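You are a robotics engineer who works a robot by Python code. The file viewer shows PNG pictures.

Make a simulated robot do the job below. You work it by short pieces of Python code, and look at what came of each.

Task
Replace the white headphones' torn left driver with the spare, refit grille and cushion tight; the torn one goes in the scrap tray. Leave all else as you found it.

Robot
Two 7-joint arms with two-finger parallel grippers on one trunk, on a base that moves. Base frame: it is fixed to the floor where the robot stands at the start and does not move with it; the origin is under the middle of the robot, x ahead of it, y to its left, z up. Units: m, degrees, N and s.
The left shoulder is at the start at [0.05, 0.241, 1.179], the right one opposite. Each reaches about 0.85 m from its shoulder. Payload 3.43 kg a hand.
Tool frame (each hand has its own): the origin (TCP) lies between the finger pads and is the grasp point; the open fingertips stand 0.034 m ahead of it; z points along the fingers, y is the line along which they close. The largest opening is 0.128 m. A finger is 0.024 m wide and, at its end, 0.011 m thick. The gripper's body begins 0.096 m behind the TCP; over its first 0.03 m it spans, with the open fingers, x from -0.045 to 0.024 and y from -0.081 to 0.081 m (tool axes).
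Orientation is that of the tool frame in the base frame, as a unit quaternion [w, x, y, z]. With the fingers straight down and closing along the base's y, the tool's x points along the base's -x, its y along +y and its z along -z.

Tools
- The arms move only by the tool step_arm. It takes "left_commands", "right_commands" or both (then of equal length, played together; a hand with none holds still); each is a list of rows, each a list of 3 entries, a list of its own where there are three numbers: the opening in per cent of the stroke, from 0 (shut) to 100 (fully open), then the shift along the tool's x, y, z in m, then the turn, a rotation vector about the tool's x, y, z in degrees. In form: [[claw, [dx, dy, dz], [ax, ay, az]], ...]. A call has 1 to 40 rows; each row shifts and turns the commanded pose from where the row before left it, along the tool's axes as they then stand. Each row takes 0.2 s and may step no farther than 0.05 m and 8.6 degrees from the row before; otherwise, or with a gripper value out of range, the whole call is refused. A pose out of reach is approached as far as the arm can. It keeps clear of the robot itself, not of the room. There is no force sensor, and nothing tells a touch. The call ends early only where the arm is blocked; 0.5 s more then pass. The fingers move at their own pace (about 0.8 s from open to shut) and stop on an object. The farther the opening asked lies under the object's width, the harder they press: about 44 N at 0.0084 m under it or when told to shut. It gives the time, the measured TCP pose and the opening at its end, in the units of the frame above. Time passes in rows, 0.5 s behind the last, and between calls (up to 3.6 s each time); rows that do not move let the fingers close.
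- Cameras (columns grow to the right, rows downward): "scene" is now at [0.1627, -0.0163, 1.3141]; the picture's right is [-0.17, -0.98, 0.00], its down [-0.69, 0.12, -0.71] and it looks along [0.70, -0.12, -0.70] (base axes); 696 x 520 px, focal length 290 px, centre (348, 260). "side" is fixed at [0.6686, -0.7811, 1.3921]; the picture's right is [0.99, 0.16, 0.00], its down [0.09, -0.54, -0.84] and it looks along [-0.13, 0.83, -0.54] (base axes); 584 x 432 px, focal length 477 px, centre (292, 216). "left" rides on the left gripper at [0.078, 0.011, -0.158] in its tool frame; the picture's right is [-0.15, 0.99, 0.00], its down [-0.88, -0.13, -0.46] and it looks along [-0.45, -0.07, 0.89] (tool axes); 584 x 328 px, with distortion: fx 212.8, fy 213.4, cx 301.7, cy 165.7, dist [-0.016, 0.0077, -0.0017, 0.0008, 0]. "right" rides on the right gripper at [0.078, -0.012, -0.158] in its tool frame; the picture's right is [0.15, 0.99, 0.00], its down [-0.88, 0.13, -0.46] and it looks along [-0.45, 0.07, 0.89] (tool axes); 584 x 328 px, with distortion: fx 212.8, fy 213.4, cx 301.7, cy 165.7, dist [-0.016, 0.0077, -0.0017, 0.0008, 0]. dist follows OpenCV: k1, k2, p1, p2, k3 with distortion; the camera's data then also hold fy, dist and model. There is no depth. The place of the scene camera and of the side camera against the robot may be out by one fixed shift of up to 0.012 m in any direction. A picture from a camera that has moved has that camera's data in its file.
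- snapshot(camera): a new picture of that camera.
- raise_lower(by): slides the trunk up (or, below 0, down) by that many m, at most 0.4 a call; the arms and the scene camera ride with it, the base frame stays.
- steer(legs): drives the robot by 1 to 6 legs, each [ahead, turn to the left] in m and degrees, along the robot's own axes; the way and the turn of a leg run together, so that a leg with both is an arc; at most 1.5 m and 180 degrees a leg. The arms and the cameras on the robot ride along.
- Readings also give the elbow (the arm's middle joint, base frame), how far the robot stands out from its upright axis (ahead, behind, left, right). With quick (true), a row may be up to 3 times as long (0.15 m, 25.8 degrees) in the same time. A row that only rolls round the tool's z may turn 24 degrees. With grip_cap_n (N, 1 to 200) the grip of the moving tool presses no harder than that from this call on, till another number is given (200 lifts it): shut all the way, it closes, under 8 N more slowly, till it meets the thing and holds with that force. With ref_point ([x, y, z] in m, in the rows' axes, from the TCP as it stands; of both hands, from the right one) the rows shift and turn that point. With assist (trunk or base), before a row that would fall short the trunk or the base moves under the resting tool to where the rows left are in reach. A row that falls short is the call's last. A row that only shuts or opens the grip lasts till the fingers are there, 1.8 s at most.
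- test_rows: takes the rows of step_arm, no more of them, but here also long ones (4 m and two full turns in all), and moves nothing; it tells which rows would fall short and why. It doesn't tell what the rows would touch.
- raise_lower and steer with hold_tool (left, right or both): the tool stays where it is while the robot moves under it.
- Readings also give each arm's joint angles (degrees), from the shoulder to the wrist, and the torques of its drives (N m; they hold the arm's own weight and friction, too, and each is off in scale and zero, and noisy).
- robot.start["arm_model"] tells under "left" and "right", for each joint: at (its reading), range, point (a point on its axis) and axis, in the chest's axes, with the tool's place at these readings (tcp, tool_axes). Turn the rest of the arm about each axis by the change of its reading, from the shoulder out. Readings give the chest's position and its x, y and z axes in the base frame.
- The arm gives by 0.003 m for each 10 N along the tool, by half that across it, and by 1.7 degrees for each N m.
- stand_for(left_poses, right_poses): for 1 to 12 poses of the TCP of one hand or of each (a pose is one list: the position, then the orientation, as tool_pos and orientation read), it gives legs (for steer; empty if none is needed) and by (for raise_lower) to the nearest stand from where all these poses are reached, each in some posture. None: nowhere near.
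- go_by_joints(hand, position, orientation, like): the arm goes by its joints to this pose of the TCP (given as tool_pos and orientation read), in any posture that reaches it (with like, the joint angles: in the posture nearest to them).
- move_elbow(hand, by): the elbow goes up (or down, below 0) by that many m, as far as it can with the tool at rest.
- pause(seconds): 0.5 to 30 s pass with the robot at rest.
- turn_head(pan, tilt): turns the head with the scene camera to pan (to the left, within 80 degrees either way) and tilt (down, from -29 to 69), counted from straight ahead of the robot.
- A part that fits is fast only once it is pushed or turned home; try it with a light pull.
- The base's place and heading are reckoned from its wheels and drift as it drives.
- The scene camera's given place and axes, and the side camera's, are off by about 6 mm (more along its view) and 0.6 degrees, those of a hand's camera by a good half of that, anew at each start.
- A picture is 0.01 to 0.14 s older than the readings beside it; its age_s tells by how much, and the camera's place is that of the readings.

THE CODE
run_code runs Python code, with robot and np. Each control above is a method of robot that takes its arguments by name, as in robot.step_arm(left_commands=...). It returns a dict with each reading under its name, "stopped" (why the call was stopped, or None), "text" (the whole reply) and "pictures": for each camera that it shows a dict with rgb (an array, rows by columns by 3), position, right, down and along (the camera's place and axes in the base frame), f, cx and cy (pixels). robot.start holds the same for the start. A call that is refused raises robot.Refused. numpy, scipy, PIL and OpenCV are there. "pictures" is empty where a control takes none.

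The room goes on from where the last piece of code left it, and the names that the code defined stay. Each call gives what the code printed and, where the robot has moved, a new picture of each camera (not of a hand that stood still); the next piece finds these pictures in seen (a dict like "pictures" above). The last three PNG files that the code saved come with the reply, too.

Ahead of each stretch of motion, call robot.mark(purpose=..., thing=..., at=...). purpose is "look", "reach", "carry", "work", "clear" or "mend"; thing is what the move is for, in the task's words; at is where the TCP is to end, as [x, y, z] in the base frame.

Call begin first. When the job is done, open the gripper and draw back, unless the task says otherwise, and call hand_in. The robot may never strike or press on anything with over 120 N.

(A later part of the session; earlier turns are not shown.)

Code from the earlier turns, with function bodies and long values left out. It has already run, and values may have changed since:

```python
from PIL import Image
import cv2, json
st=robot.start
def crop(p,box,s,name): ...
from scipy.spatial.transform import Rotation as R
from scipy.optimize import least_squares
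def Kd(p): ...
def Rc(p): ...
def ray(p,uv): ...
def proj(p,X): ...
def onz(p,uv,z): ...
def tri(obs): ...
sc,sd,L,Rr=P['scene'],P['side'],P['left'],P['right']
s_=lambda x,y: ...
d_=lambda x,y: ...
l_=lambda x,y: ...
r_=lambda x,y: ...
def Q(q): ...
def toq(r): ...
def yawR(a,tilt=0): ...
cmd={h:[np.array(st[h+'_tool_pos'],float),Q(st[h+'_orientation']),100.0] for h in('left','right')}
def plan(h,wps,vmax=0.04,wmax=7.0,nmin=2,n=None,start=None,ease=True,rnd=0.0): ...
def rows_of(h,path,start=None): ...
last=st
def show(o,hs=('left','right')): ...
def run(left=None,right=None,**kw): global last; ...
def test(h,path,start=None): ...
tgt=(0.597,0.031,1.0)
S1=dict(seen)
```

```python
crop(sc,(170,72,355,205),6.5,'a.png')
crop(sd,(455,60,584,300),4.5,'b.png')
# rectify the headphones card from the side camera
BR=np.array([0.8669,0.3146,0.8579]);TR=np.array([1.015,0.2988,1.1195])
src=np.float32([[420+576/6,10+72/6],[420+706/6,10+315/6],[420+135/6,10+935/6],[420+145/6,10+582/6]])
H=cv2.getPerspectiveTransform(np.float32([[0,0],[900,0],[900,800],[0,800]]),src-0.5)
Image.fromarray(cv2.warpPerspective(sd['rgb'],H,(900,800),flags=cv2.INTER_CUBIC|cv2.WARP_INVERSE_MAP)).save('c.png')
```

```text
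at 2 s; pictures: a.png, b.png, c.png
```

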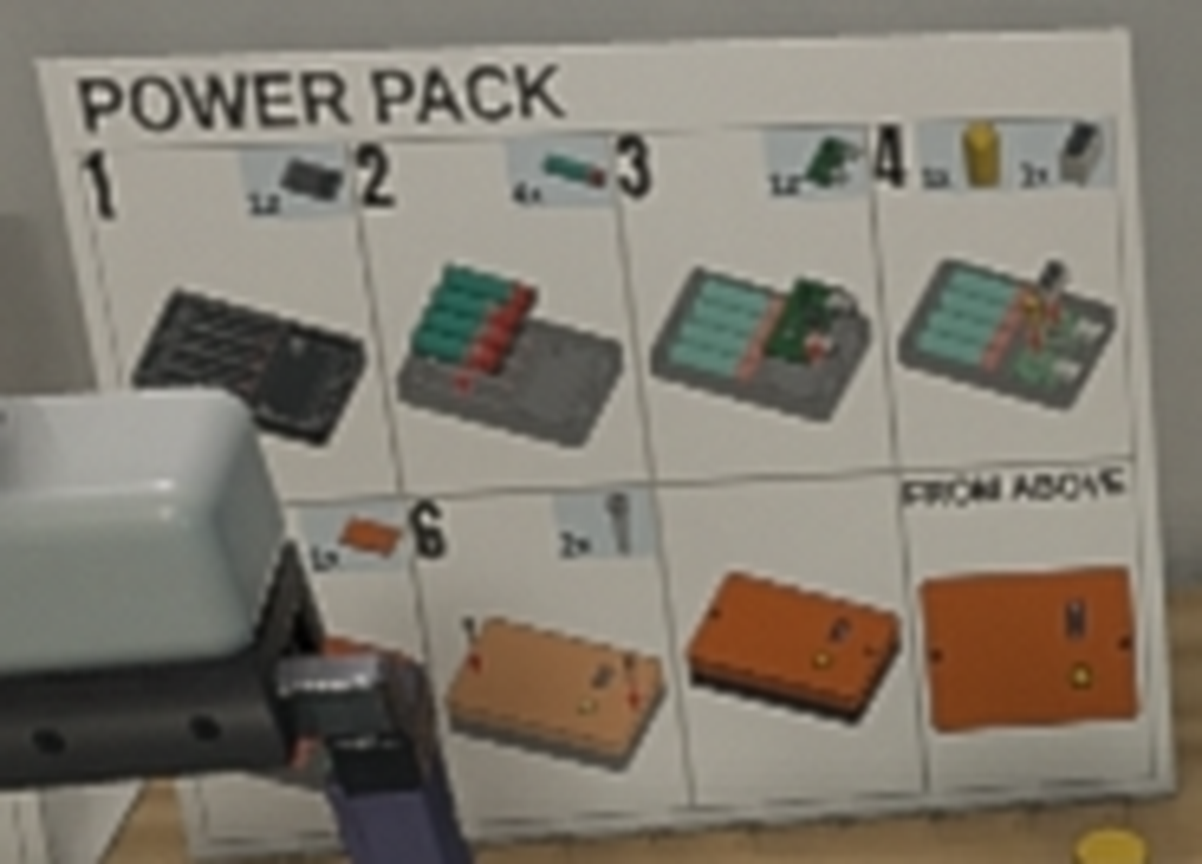

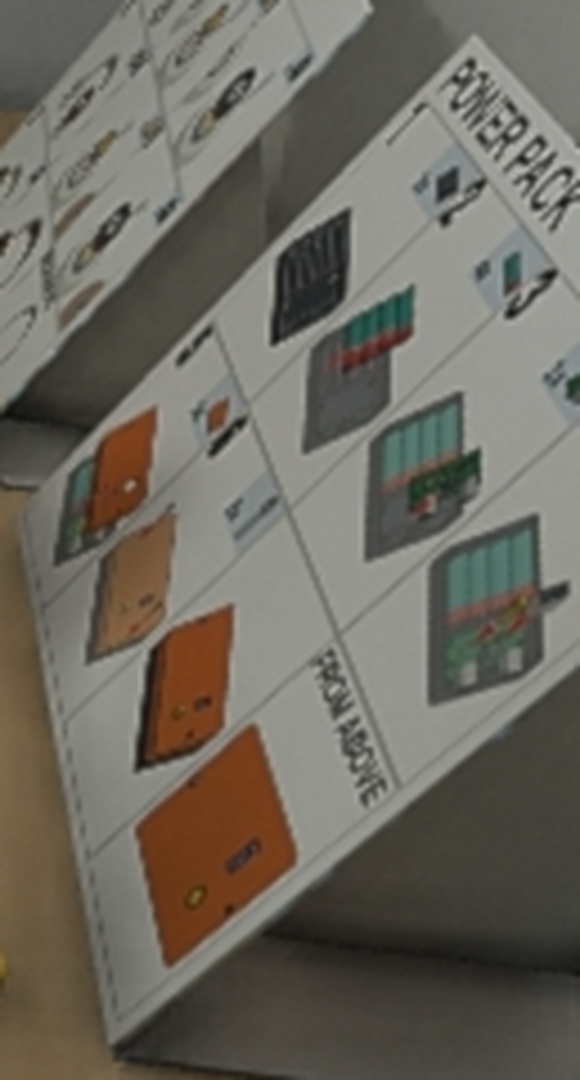

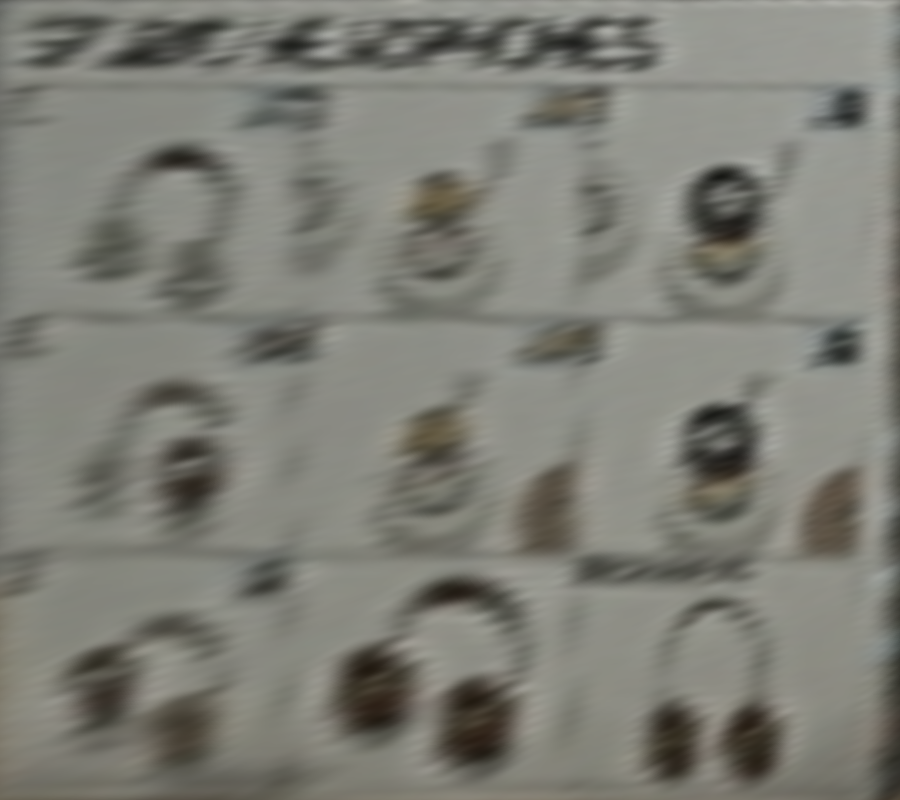

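```python
from PIL import ImageDraw
def pose_of(o,h): return np.array(o[h+'_tool_pos'],float),Q(o[h+'_orientation'])
def overlay(p,box,s,name,sets,gain=1.0,gamma=1.0):
    a=p['rgb'].astype(float)/255
    a=(np.clip((a*gain),0,1)**gamma*255).astype(np.uint8)
    im=Image.fromarray(a).crop(box); im=im.resize((int(im.width*s),int(im.height*s)),Image.BICUBIC)
    d=ImageDraw.Draw(im)
    for X,col in sets:
        for u,v in proj(p,X):
            x=(u+OFF-box[0])*s;y=(v+OFF-box[1])*s
            d.ellipse([x-1.5,y-1.5,x+1.5,y+1.5],fill=col)
    if name: im.save(name)
    return im
OFF=0.0
def fingerpts(o,h):
    p,r=pose_of(o,h);w=o[h+'_opening']/2
    pts=[]
    for sg in(-1,1):
        for x in np.linspace(-.012,.012,7): pts.append([x,sg*w,0.034])
        for z in np.linspace(-0.02,0.034,12): pts+= [[.012,sg*w,z],[-.012,sg*w,z]]
        pts.append([.012,sg*(w+.011),.034])
    return p+r.apply(pts)
O1=last
def side_by_side(ims,name):
    W=sum(i.width for i in ims);H=max(i.height for i in ims);o=Image.new('RGB',(W,H));x=0
    for i in ims:o.paste(i,(x,0));x+=i.width
    o.save(name)
fp=fingerpts(O1,'left')
side_by_side([overlay(S1['left'],(195,130,255,200),10,None,[(fp,'red')],gamma=0.6),overlay(S1['left'],(360,110,420,180),10,None,[(fp,'red')],gamma=0.6)],'a.png')
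fp=fingerpts(st,'left')
side_by_side([overlay(L,(195,130,255,200),10,None,[(fp,'red')],gamma=0.6),overlay(L,(360,110,420,180),10,None,[(fp,'red')],gamma=0.6)],'b.png')
fp=fingerpts(st,'right')
side_by_side([overlay(Rr,(190,112,250,182),10,None,[(fp,'red')],gamma=0.6),overlay(Rr,(352,135,412,205),10,None,[(fp,'red')],gamma=0.6)],'c.png')
```

```text
at 2 s; pictures: a.png, b.png, c.png
```

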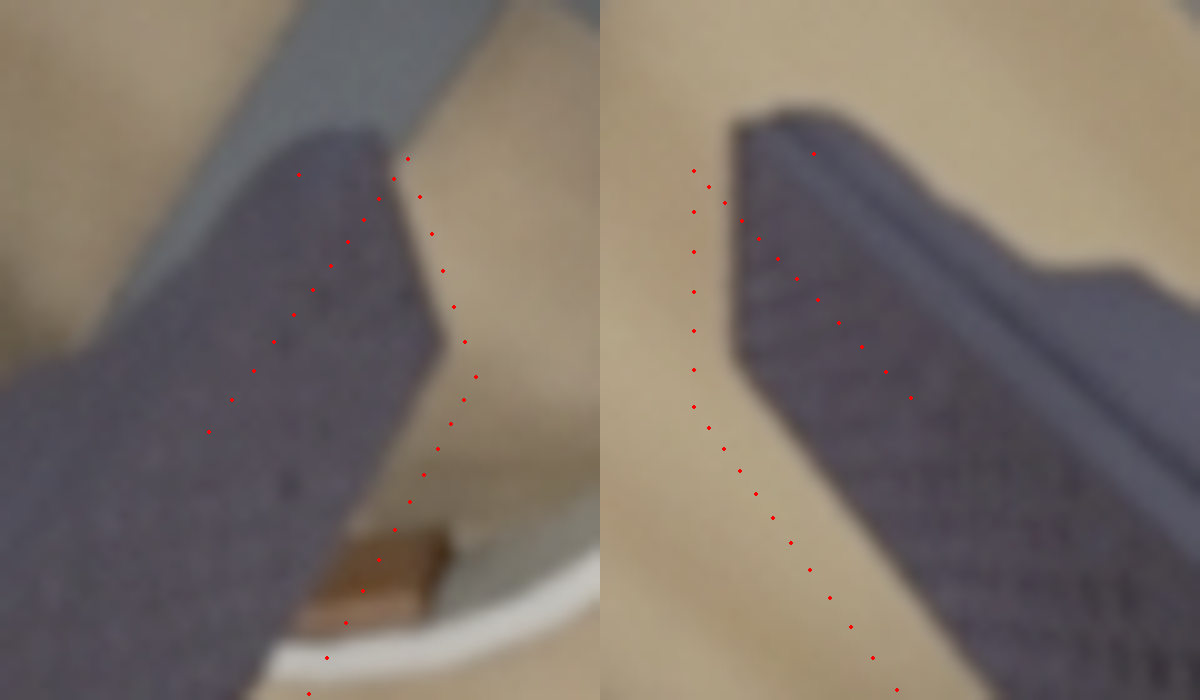

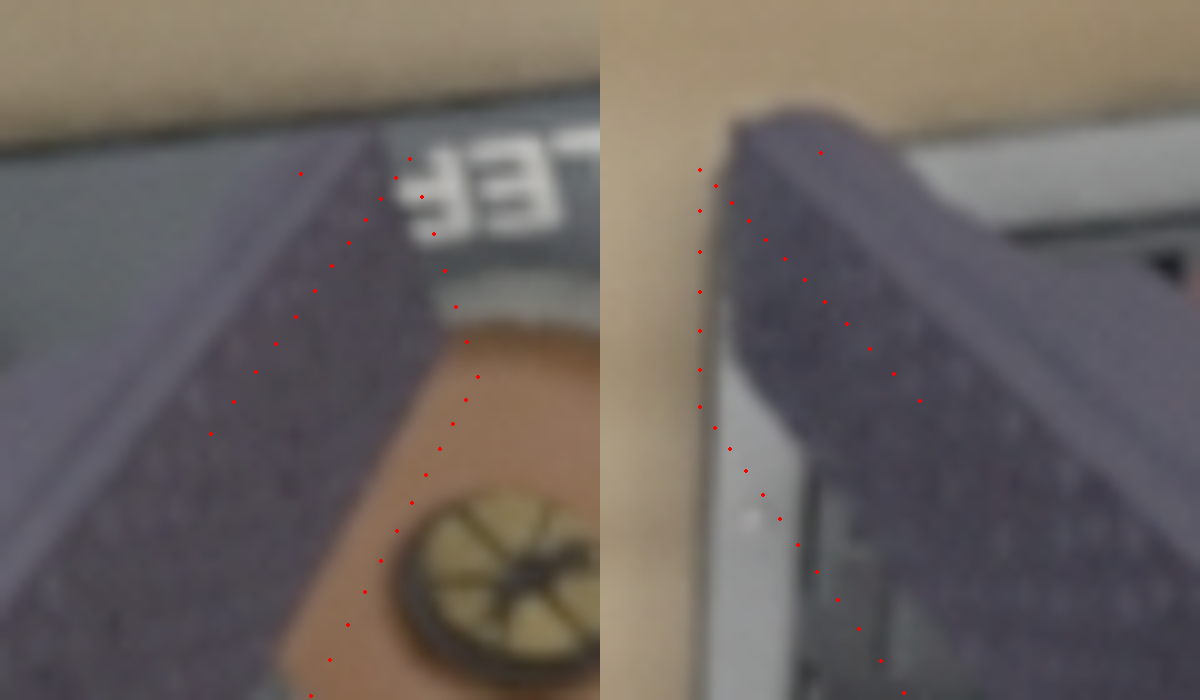

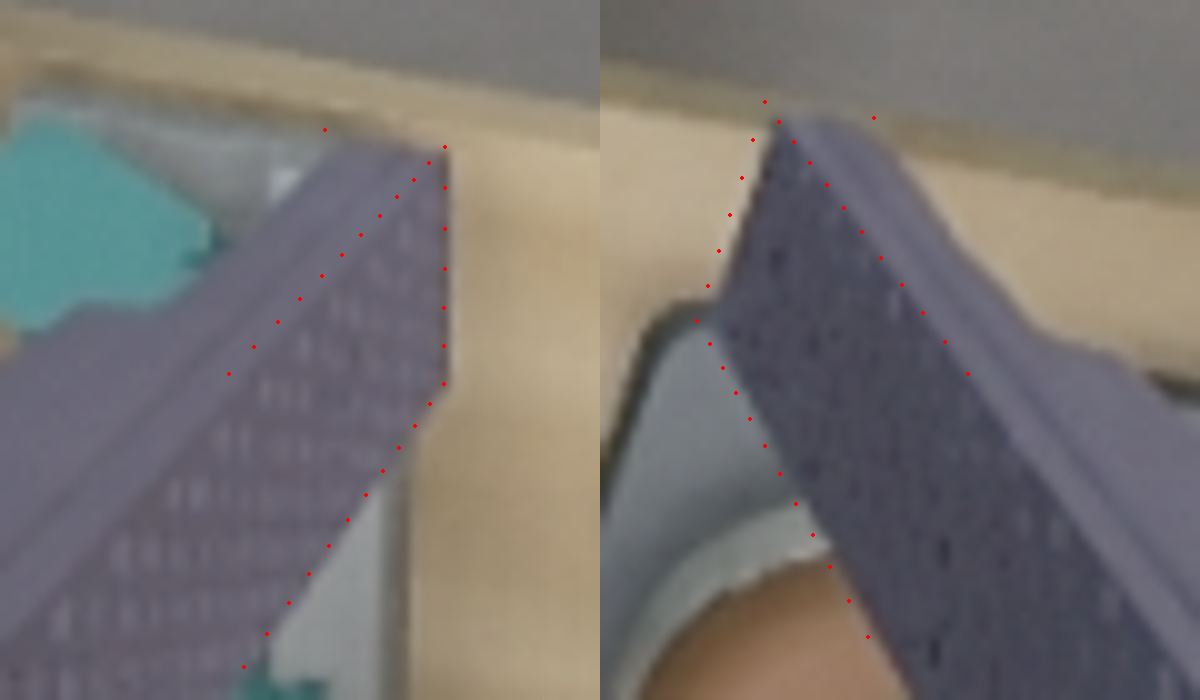

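```python
def gridcrop(p,box,s,name=None,gamma=0.7,sets=(),step=10):
    im=overlay(p,box,s,None,sets,gamma=gamma);d=ImageDraw.Draw(im)
    for x in range((box[0]//step+1)*step,box[2],step):
        d.line([((x-box[0])*s,0),((x-box[0])*s,8)],fill='cyan');d.text(((x-box[0])*s+2,8),str(x),fill='cyan')
    for y in range((box[1]//step+1)*step,box[3],step):
        d.line([(0,(y-box[1])*s),(8,(y-box[1])*s)],fill='cyan');d.text((10,(y-box[1])*s-5),str(y),fill='cyan')
    if name: im.save(name)
    return im
gridcrop(S1['scene'],(235,200,385,310),8,'a.png',sets=[(fingerpts(O1,'left'),'red')])
gridcrop(S1['side'],(260,140,380,280),8,'b.png',sets=[(fingerpts(O1,'left'),'red')])
side_by_side([gridcrop(S1['side'],(135,165,215,265),8,sets=[(fingerpts(st,'right'),'red')]),gridcrop(S1['scene'],(425,225,555,275),5,sets=[(fingerpts(st,'right'),'red')])],'c.png')
```

```text
at 2 s; pictures: a.png, b.png, c.png
```

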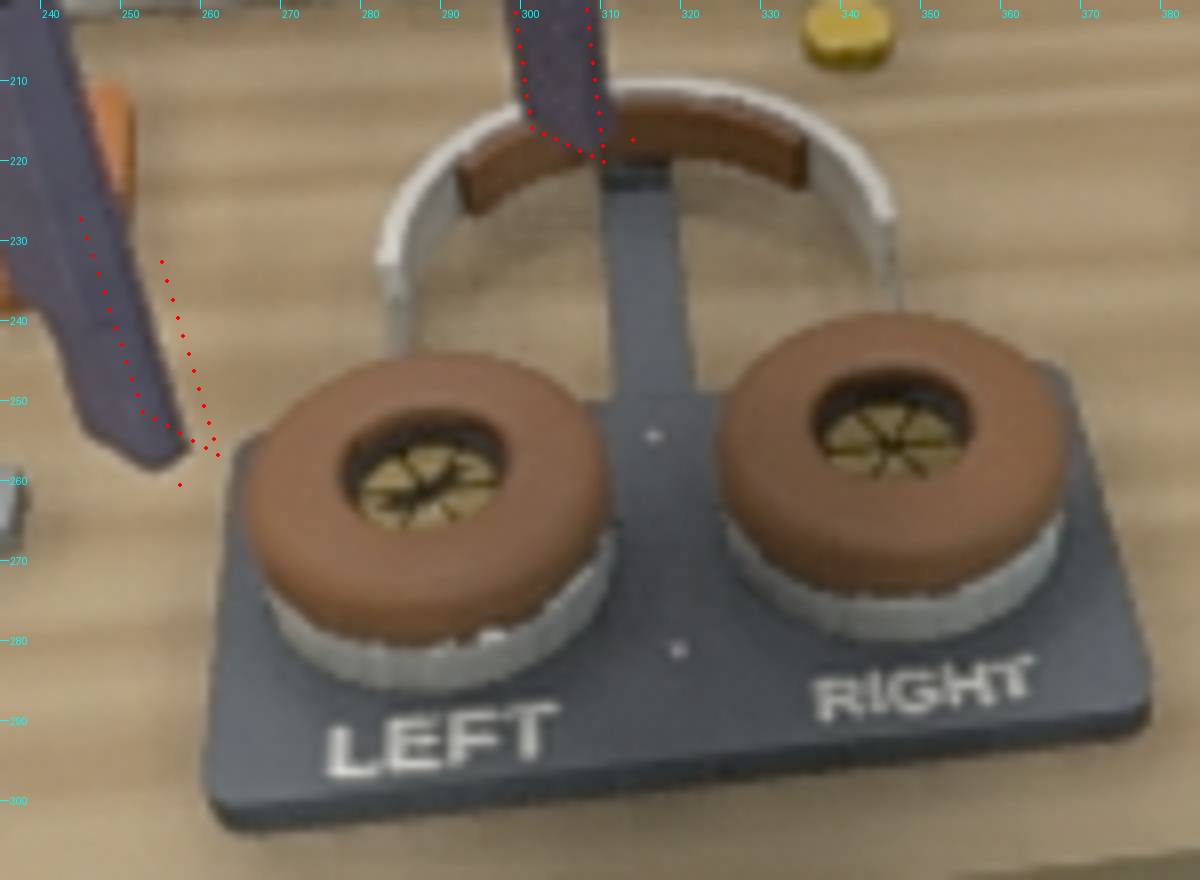

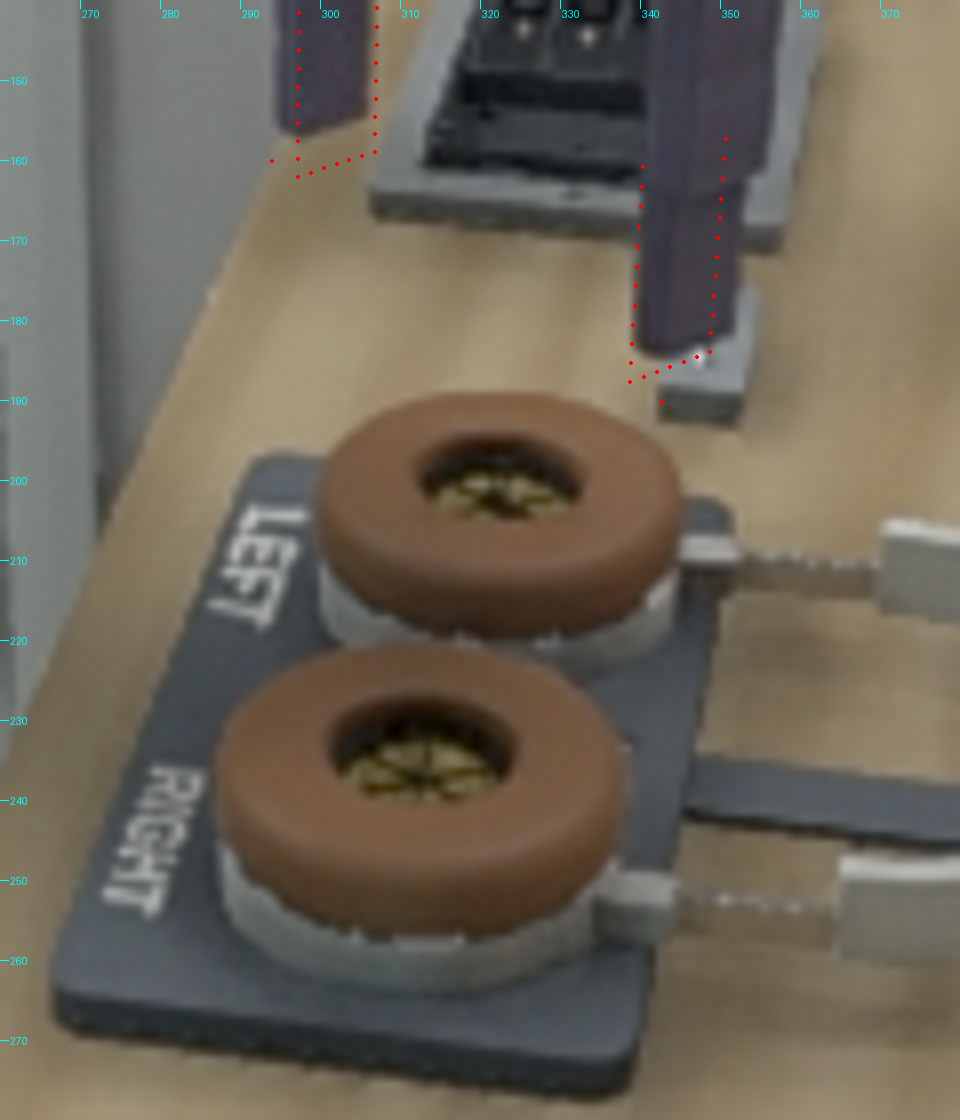

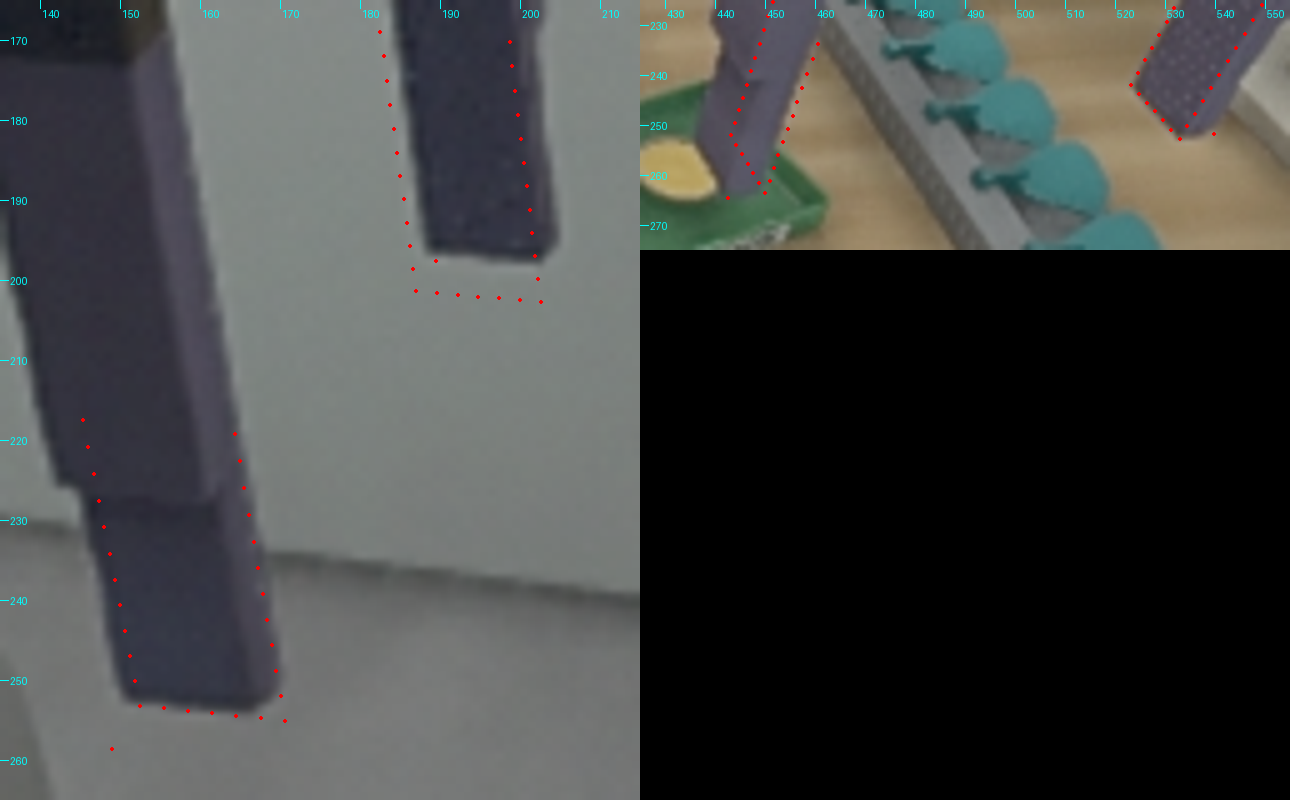

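```python
CAMS=['scene','side','left','right']
corr={c:np.zeros(6) for c in CAMS}   # shift (camera axes, m), rotvec (camera axes, rad)
def fix(p,c,d=None):
    d=corr[c] if d is None else d
    M=Rc(p);q=dict(p);q['position']=np.array(p['position'])+M@d[:3]
    M2=M@R.from_rotvec(d[3:]).as_matrix();q['right'],q['down'],q['along']=M2.T
    return q
OBS=[] # (cam name, picture, point name, uv, sigma)
FOBS=[] # (cam, picture, readings, hand, (x, side, extra y, z), uv, sigma)
def add(c,p,d,sg=0.5):
    for k,uv in d.items(): OBS.append((c,p,k,np.array(uv,float),sg))
add('scene',S1['scene'],dict(sr=(316.75,254.5),sf=(319.9,281.25),hubR=(346.25,255.5),hubL=(288.75,260.9),Lb=(276.1,297.0),Tl=(304.75,287.9),Rb=(337.1,290.25),Tr=(364.25,282.1),spare=(432.2,258.2),disc=(341,202.8),pin=(420.8,227)))
add('side',S1['side'],dict(hubR=(312.6,237.1),hubL=(322.1,202.4),Lb=(290.6,202.75),Tl=(293,219),Rb=(279,235.75),Tr=(279.4,254.6),spare=(283.5,320),disc=(446.5,273.8),pin=(355.3,335)))
add('left',S1['left'],dict(sr=(245.9,113.9),sf=(280.1,63.1),hubL=(298.4,124.1),Lb=(348.6,88.75),Tl=(307.6,69.75),hubR=(213.4,57.1),Rb=(271.25,20.0)))
add('left',L,dict(hubL=(248,187.5),Lb=(257.5,142.8),Rb=(190,151.3),Tr=(161,161.5)))
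add('right',Rr,dict(hubR=(379.4,211.6),Lb=(457.6,186),Tl=(429.2,188.6),spare=(285.8,185)))
def addf(c,p,o,h,lst,sg=0.5):
    for k,uv in lst: FOBS.append((c,p,o,h,k,np.array(uv,float),sg))
addf('left',S1['left'],O1,'left',[((.012,-1,0,.034),(232.8,142.6)),((-.012,-1,0,.034),(239.7,164.5)),((.012,1,0,.034),(373.2,121.9)),((-.012,1,0,.034),(373.2,145.6))],0.35)
addf('right',Rr,st,'right',[((.012,-1,0,.034),(234.9,127.1)),((-.012,-1,0,.034),(234.9,150.6)),((.012,1,0,.034),(369.6,146.8)),((-.012,1,0,.034),(363.3,168.0))],0.35)
addf('scene',S1['scene'],O1,'left',[((-.012,-1,0,.034),(301.0,215.9)),((.012,1,0,.034),(258.9,256.3))],0.7)
addf('scene',sc,st,'right',[((-.012,-1,0,.034),(523,242.2)),((.012,-1,0,.034),(532.5,252.6))],0.7)
addf('side',S1['side'],O1,'left',[((.012,1,0,.034),(297.1,157.3)),((-.012,1,0,.034),(306,154.75)),((.012,-1,0,.034),(339.2,183.1))],0.7)
addf('side',S1['side'],st,'right',[((.012,1,0,.034),(188.2,196.7)),((-.012,1,0,.034),(203.2,197.9))],0.7)
def BA(verbose=True,wprior=0.002):
    global PT,dopen
    names=sorted({o[2] for o in OBS})
    X0=[]
    for n in names:
        ob=[(fix(p,c),uv) for c,p,k,uv,s in OBS if k==n]; X0.append(tri(ob)[0])
    x0=np.r_[np.concatenate([corr[c] for c in CAMS]),0,0,np.ravel(X0)]
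    pri={'scene':[.006,.006,.009]+[.008]*3,'side':[.006,.006,.009]+[.008]*3,'left':[.002,.002,.004]+[.005]*3,'right':[.002,.002,.004]+[.005]*3}
    def res(x,det=False):
        C={c:x[6*i:6*i+6] for i,c in enumerate(CAMS)};do={'left':x[24],'right':x[25]};X=dict(zip(names,x[26:].reshape(-1,3)))
        r=[C[c]/np.array(pri[c]) for c in CAMS]+[x[24:26]/wprior];D=[];cache={}
        def F(p,c):
            if id(p) not in cache: cache[id(p)]=fix(p,c,C[c])
            return cache[id(p)]
        for c,p,k,uv,s in OBS:
            e=proj(F(p,c),X[k])[0]-uv;r.append(e/s);D.append((c,k,e.round(1)))
        for c,p,o,h,k,uv,s in FOBS:
            pp,rr=pose_of(o,h);Y=pp+rr.apply([k[0],k[1]*(o[h+'_opening']/2+do[h]/2+k[2]),k[3]])
            e=proj(F(p,c),Y)[0]-uv;r.append(e/s);D.append((c,(h,)+k,e.round(1)))
        return D if det else np.concatenate(r)
    s=least_squares(res,x0,x_scale=0.003,loss='soft_l1',f_scale=2)
    for i,c in enumerate(CAMS):
        corr[c]=s.x[6*i:6*i+6];print(c,(corr[c][:3]*1000).round(1),np.degrees(corr[c][3:]).round(2))
    dopen=s.x[24:26];print('dopen',dopen.round(4),'cost',round(s.cost,1))
    PT=dict(zip(names,s.x[26:].reshape(-1,3)))
    for n in names: print(n,PT[n].round(4))
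    if verbose:
        for d in res(s.x,True):
            if np.abs(d[2]).max()>0.7: print(d)
BA(wprior=0.0002)
BA(wprior=0.005)
```

```text
scene [ 0.7 -1.9  4.1] [-0.29  0.25 -0.03]
side [-3.1 -2.  -6.1] [-0.72  0.27 -0.25]
left [0.9 2.3 9.5] [-0.19 -0.33  0.28]
right [-0.9 -1.9  1.2] [-0.31  0.01 -0.19]
dopen [0.0002 0.0001] cost 31.5
Lb [0.5332 0.0573 0.8606]
Rb [ 0.5296 -0.0622  0.8609]
Tl [0.5464 0.0014 0.8605]
Tr [ 0.5407 -0.1196  0.8615]
disc [ 0.8343 -0.1191  0.8574]
hubL [0.6018 0.0278 0.8874]
hubR [ 0.5964 -0.0919  0.8871]
pin [ 0.6848 -0.2931  0.8666]
sf [ 0.5604 -0.0306  0.8588]
spare [ 0.5763 -0.2801  0.866 ]
sr [ 0.6395 -0.0337  0.8599]
('left', ('left', -0.012, 1, 0, 0.034), array([-0.2,  0.8]))
('scene', ('left', -0.012, -1, 0, 0.034), array([-1.5, -0.8]))
('scene', ('left', 0.012, 1, 0, 0.034), array([0.9, 0.2]))
('side', ('left', 0.012, -1, 0, 0.034), array([-1.2,  0.2]))
scene [-0.7 -1.2  3.1] [-0.18  0.44 -0.05]
side [-1.5 -0.7 -4.4] [-0.58  0.13 -0.13]
left [0.7 2.7 5.5] [-0.22 -0.27  0.35]
right [-0.3 -1.3 -2.3] [-0.21 -0.15 -0.21]
dopen [0.0031 0.0024] cost 24.0
Lb [0.5322 0.057  0.8622]
Rb [ 0.5285 -0.063   0.8627]
Tl [5.453e-01 8.000e-04 8.622e-01]
Tr [ 0.5399 -0.1203  0.8633]
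disc [ 0.8325 -0.1203  0.8591]
hubL [0.6012 0.0273 0.8888]
hubR [ 0.5954 -0.0929  0.8891]
pin [ 0.6838 -0.2939  0.8685]
sf [ 0.5593 -0.0313  0.8605]
spare [ 0.5757 -0.2807  0.8677]
sr [ 0.6392 -0.0346  0.8607]
('left', 'Rb', array([-0.8, -0.6]))
('right', 'Tl', array([-0.9, -0.1]))
('scene', ('left', -0.012, -1, 0, 0.034), array([-1.2, -0.9]))
('scene', ('left', 0.012, 1, 0, 0.034), array([0.1, 0.8]))
('side', ('left', 0.012, -1, 0, 0.034), array([-0.3,  0.8]))
at 2 s; pictures: none, as the robot has not moved
```

```python
def circ(c,r,z,n=60):
    a=np.linspace(0,2*np.pi,n,endpoint=False);return np.c_[c[0]+r*np.cos(a),c[1]+r*np.sin(a),np.full(n,z)]
cL=PT['hubL'][:2];cR=PT['hubR'][:2]
sets=[]
for c in (cL,cR):
    sets+=[(circ(c,0.0465,0.894),'red'),(circ(c,0.018,0.902),'lime'),(circ(c,0.046,0.882),'yellow'),(circ(c,0.045,0.862),'cyan'),(circ(c,0.041,0.902),'white')]
gridcrop(fix(S1['scene'],'scene'),(255,230,385,300),9,'a.png',sets=sets)
gridcrop(fix(S1['side'],'side'),(275,180,365,275),10,'b.png',sets=sets)
gridcrop(fix(S1['left'],'left'),(160,0,350,170),6,'c.png',sets=sets)
```

```text
at 2 s; pictures: a.png, b.png, c.png
```

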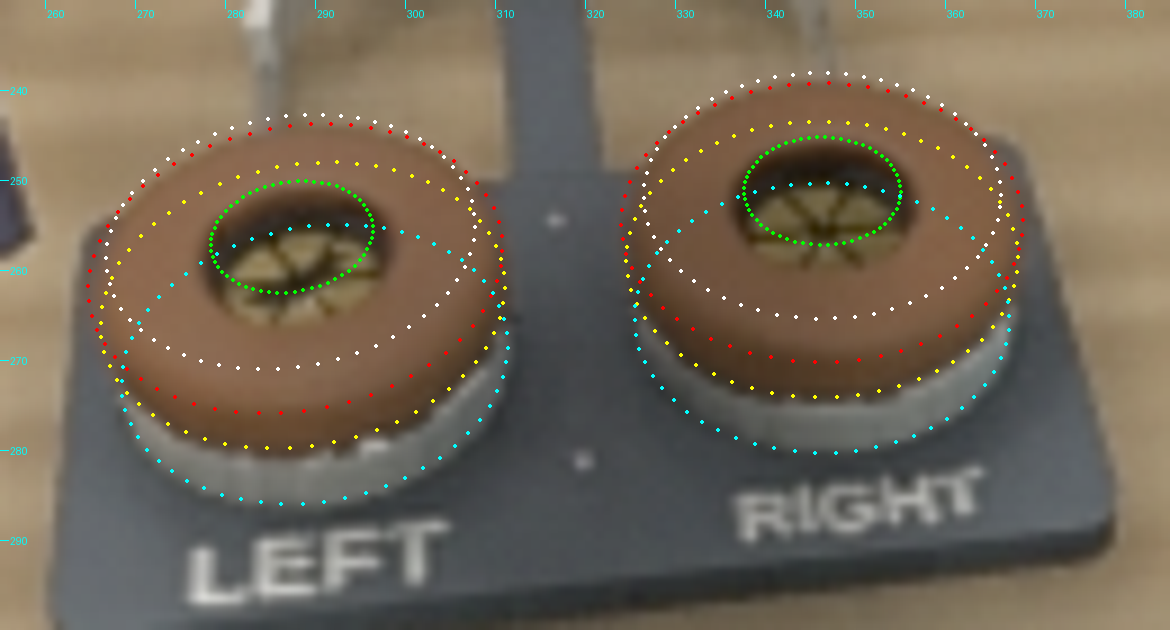

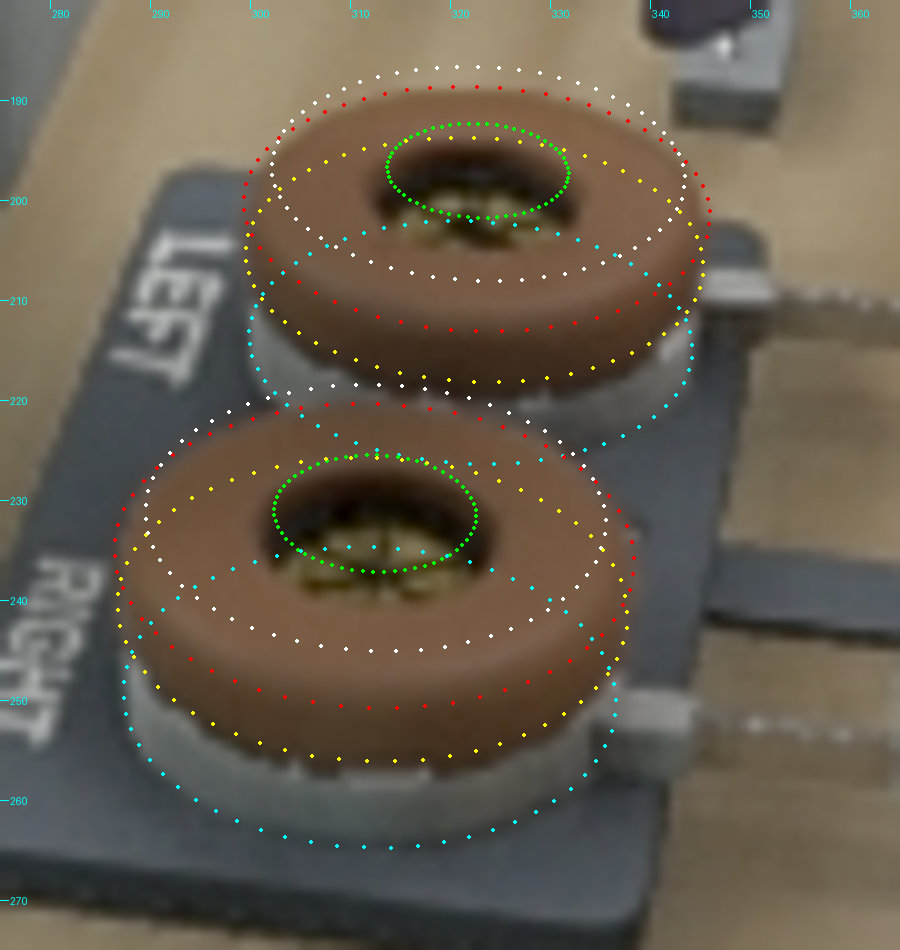

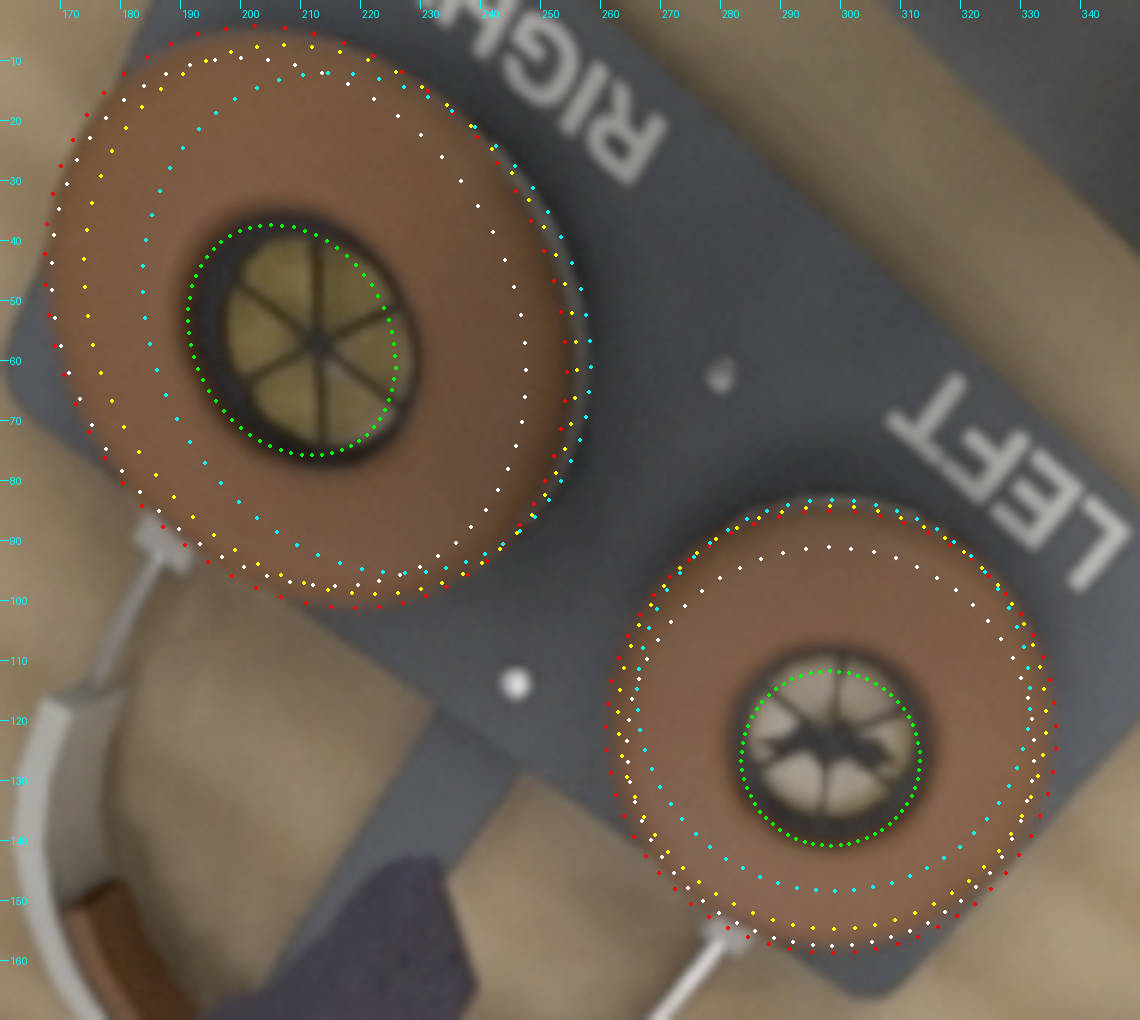

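```python
tgt=(0.6013,0.0275,0.917)
robot.mark(purpose="reach",thing="left cushion",at=list(tgt))
o=run(left=plan('left',[((0.6013,0.0275,0.96),None,88),(tgt,None,84)],vmax=0.022,rnd=0.5))
O2=o;S2=dict(o['pictures'])
def rings(c,lst): return [(circ(c,r,z),col) for r,z,col in lst]
sets=rings(cL,[(0.046,0.892,'red'),(0.02,0.897,'lime')])+[(fingerpts(o,'left'),'cyan')]
gridcrop(fix(S2['left'],'left'),(215,85,395,225),6,'a.png',sets=sets)
gridcrop(fix(S2['side'],'side'),(275,160,375,250),10,'b.png',sets=sets)
```

```text
t 4.8 stopped None
left [0.6031 0.0272 0.9157] err mm [ 1.8 -0.3 -1.3] rot err [-0.    0.    0.18] open 0.1082
   j [87.3, -3.5, -90.2, 36.0, -91.6, 87.9, -95.2] tq [9.32, 0.72, 4.59, -0.12, -0.19, 0.09, 0.3] elb [0.3595, 0.201, 1.1643]
Traceback (most recent call last):
  File "code13", line 8, in <module>
    gridcrop(fix(S2['left'],'left'),(215,85,395,225),6,'a.png',sets=sets)
                 ~~^^^^^^^^
KeyError: 'left'
at 5 s; pictures: scene, left, side
```

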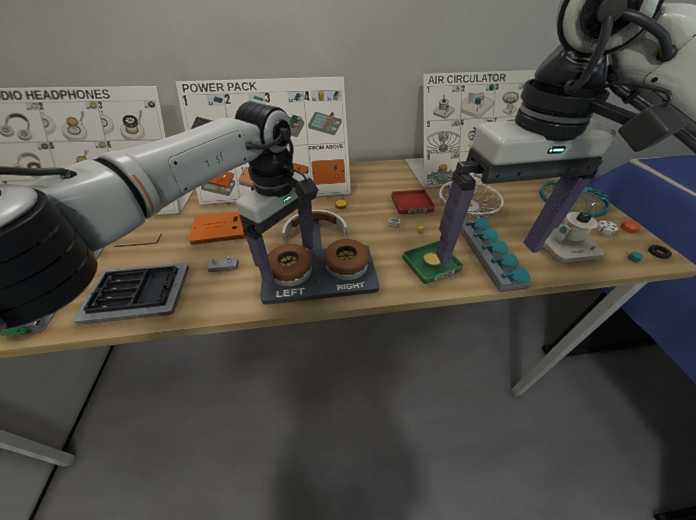

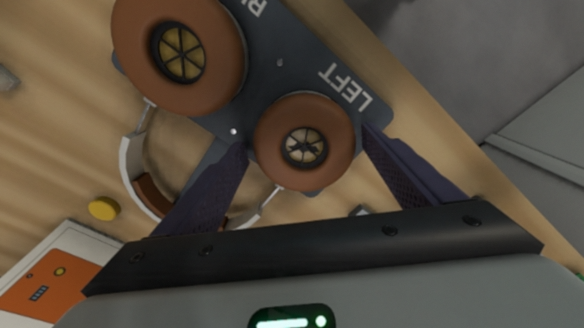

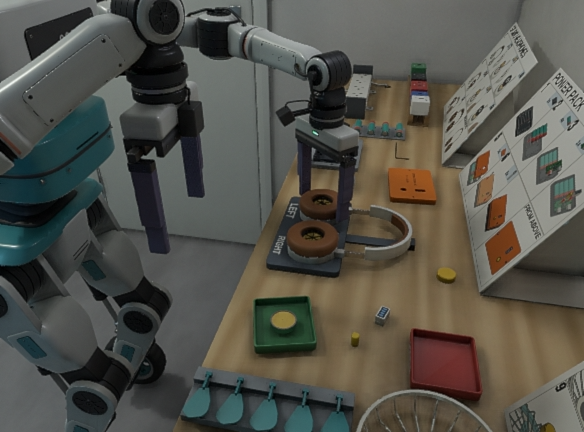

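```python
print(o['pictures'].keys(), seen.keys())
S2=dict(seen)
sn=robot.snapshot(camera='left'); print({k:v for k,v in sn.items() if k not in('pictures',)})
sets=rings(cL,[(0.046,0.892,'red'),(0.02,0.897,'lime')])+[(fingerpts(o,'left'),'cyan')]
gridcrop(fix(S2['left'],'left'),(215,45,395,205),6,'a.png',sets=sets)
gridcrop(fix(S2['side'],'side'),(275,160,375,250),10,'b.png',sets=sets)
crop(S2['scene'],(0,80,170,180),7,'c.png')
```

```text
dict_keys([]) dict_keys(['scene', 'right', 'left', 'side'])
{'stopped': None, 'text': 'taken', 'taken': ''}
at 5 s; pictures: a.png, b.png, c.png
```

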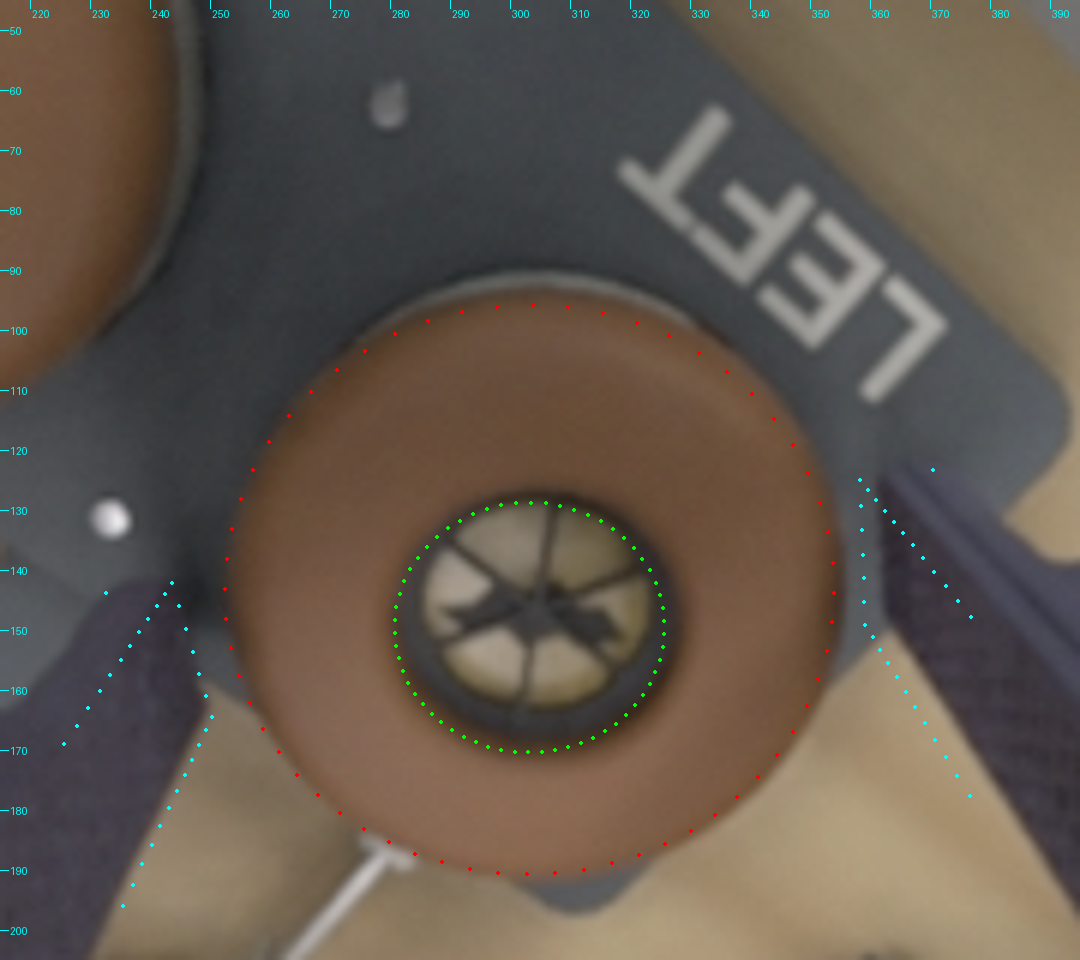

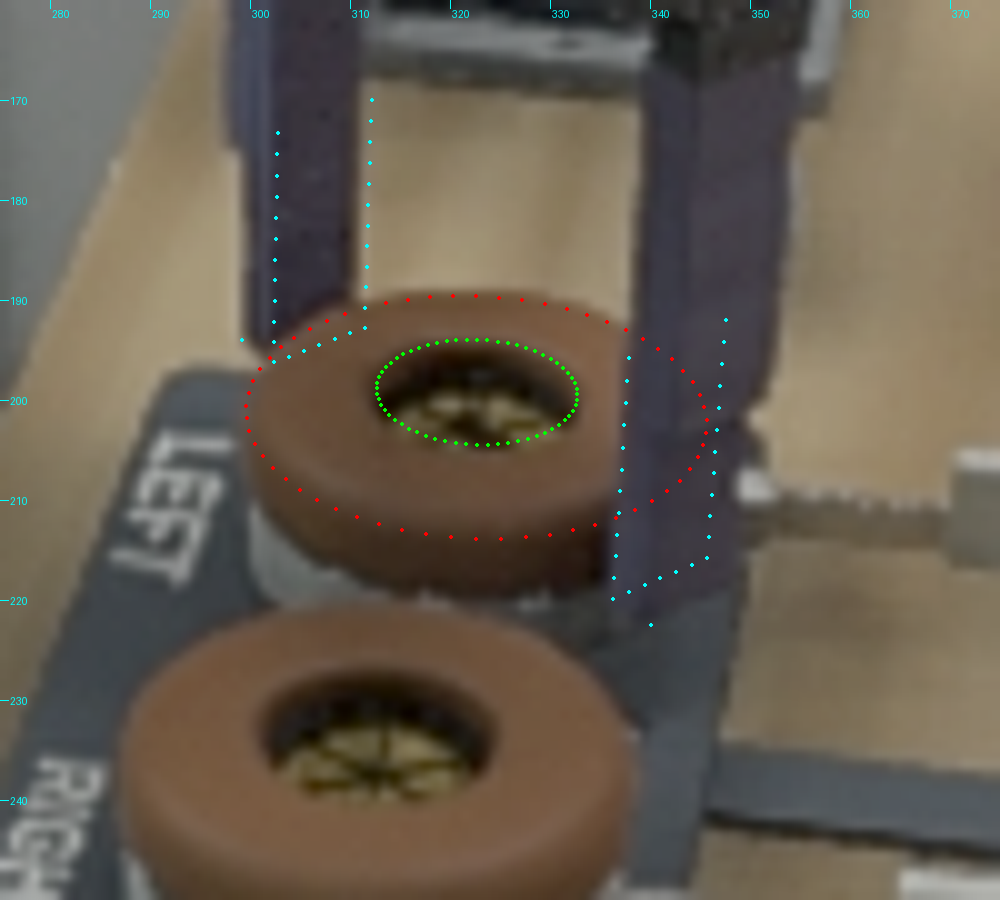

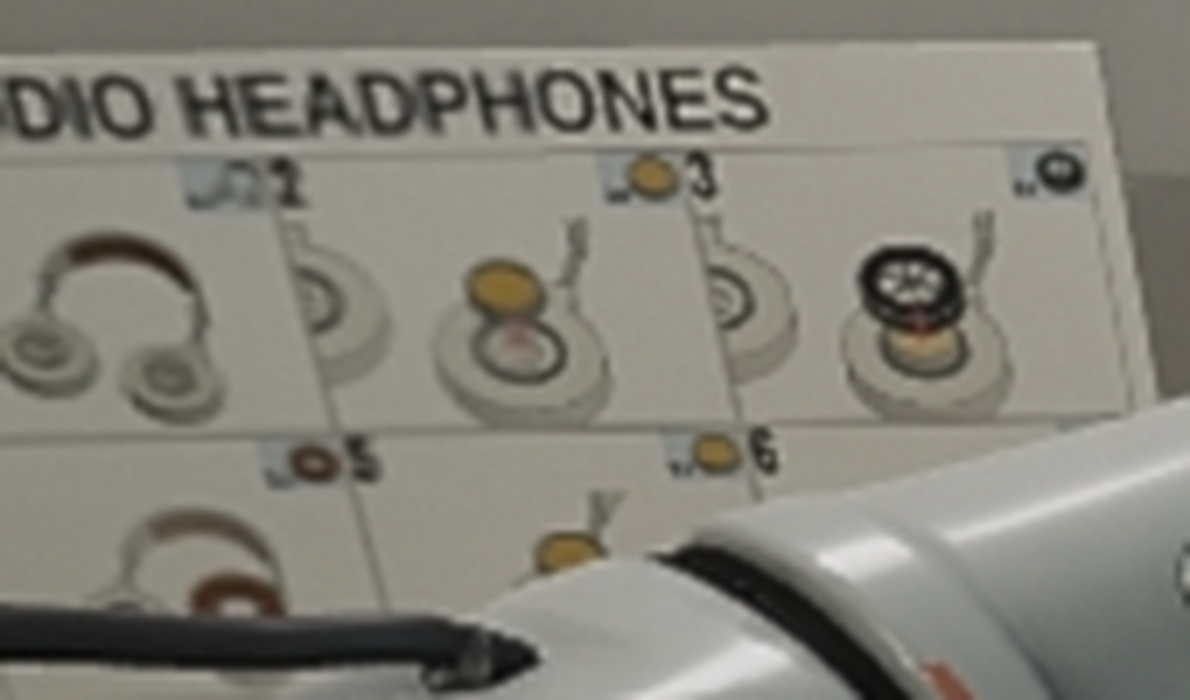

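```python
def hold(h,claw,n=1): return [(cmd[h][0].copy(),cmd[h][1],claw)]*n
def snap(c): return robot.snapshot(camera=c)['pictures'][c]
robot.mark(purpose="work",thing="left cushion",at=[0.6013,0.0275,0.923])
o=run(left=hold('left',0),grip_cap_n=35); Og=o; Sg={c:snap(c) for c in('left','side')}
CUSH_GRIP=[cmd['left'][0].copy(),cmd['left'][1]]
o=run(left=plan('left',[(cmd['left'][0]+[0,0,0.006],None,0)],n=3))
O3=o;S3={c:snap(c) for c in('left','side','scene')}
side_by_side([gridcrop(Sg['side'],(275,160,375,280),6),gridcrop(S3['side'],(275,160,375,280),6)],'a.png')
side_by_side([gridcrop(Sg['left'],(215,45,395,205),3.5),gridcrop(S3['left'],(215,45,395,205),3.5)],'b.png')
```

```text
t 5.8 stopped None
left [0.603  0.0273 0.9157] err mm [ 1.7 -0.2 -1.3] rot err [-0.    0.    0.18] open 0.0918
   j [87.3, -3.5, -90.2, 36.0, -91.6, 87.9, -95.2] tq [9.31, 0.25, 4.69, 0.29, -0.18, 0.11, 0.39] elb [0.3595, 0.201, 1.1643]
t 6.7 stopped None
left [0.6006 0.0272 0.9207] err mm [-0.7 -0.3 -2.3] rot err [0.32 0.13 0.28] open 0.0918
   j [87.8, -3.4, -90.1, 36.4, -91.5, 88.6, -94.9] tq [10.66, 0.7, 5.35, -0.3, -0.08, 0.1, 0.32] elb [0.3582, 0.2005, 1.1674]
at 7 s; pictures: scene, left, side, a.png, b.png
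```

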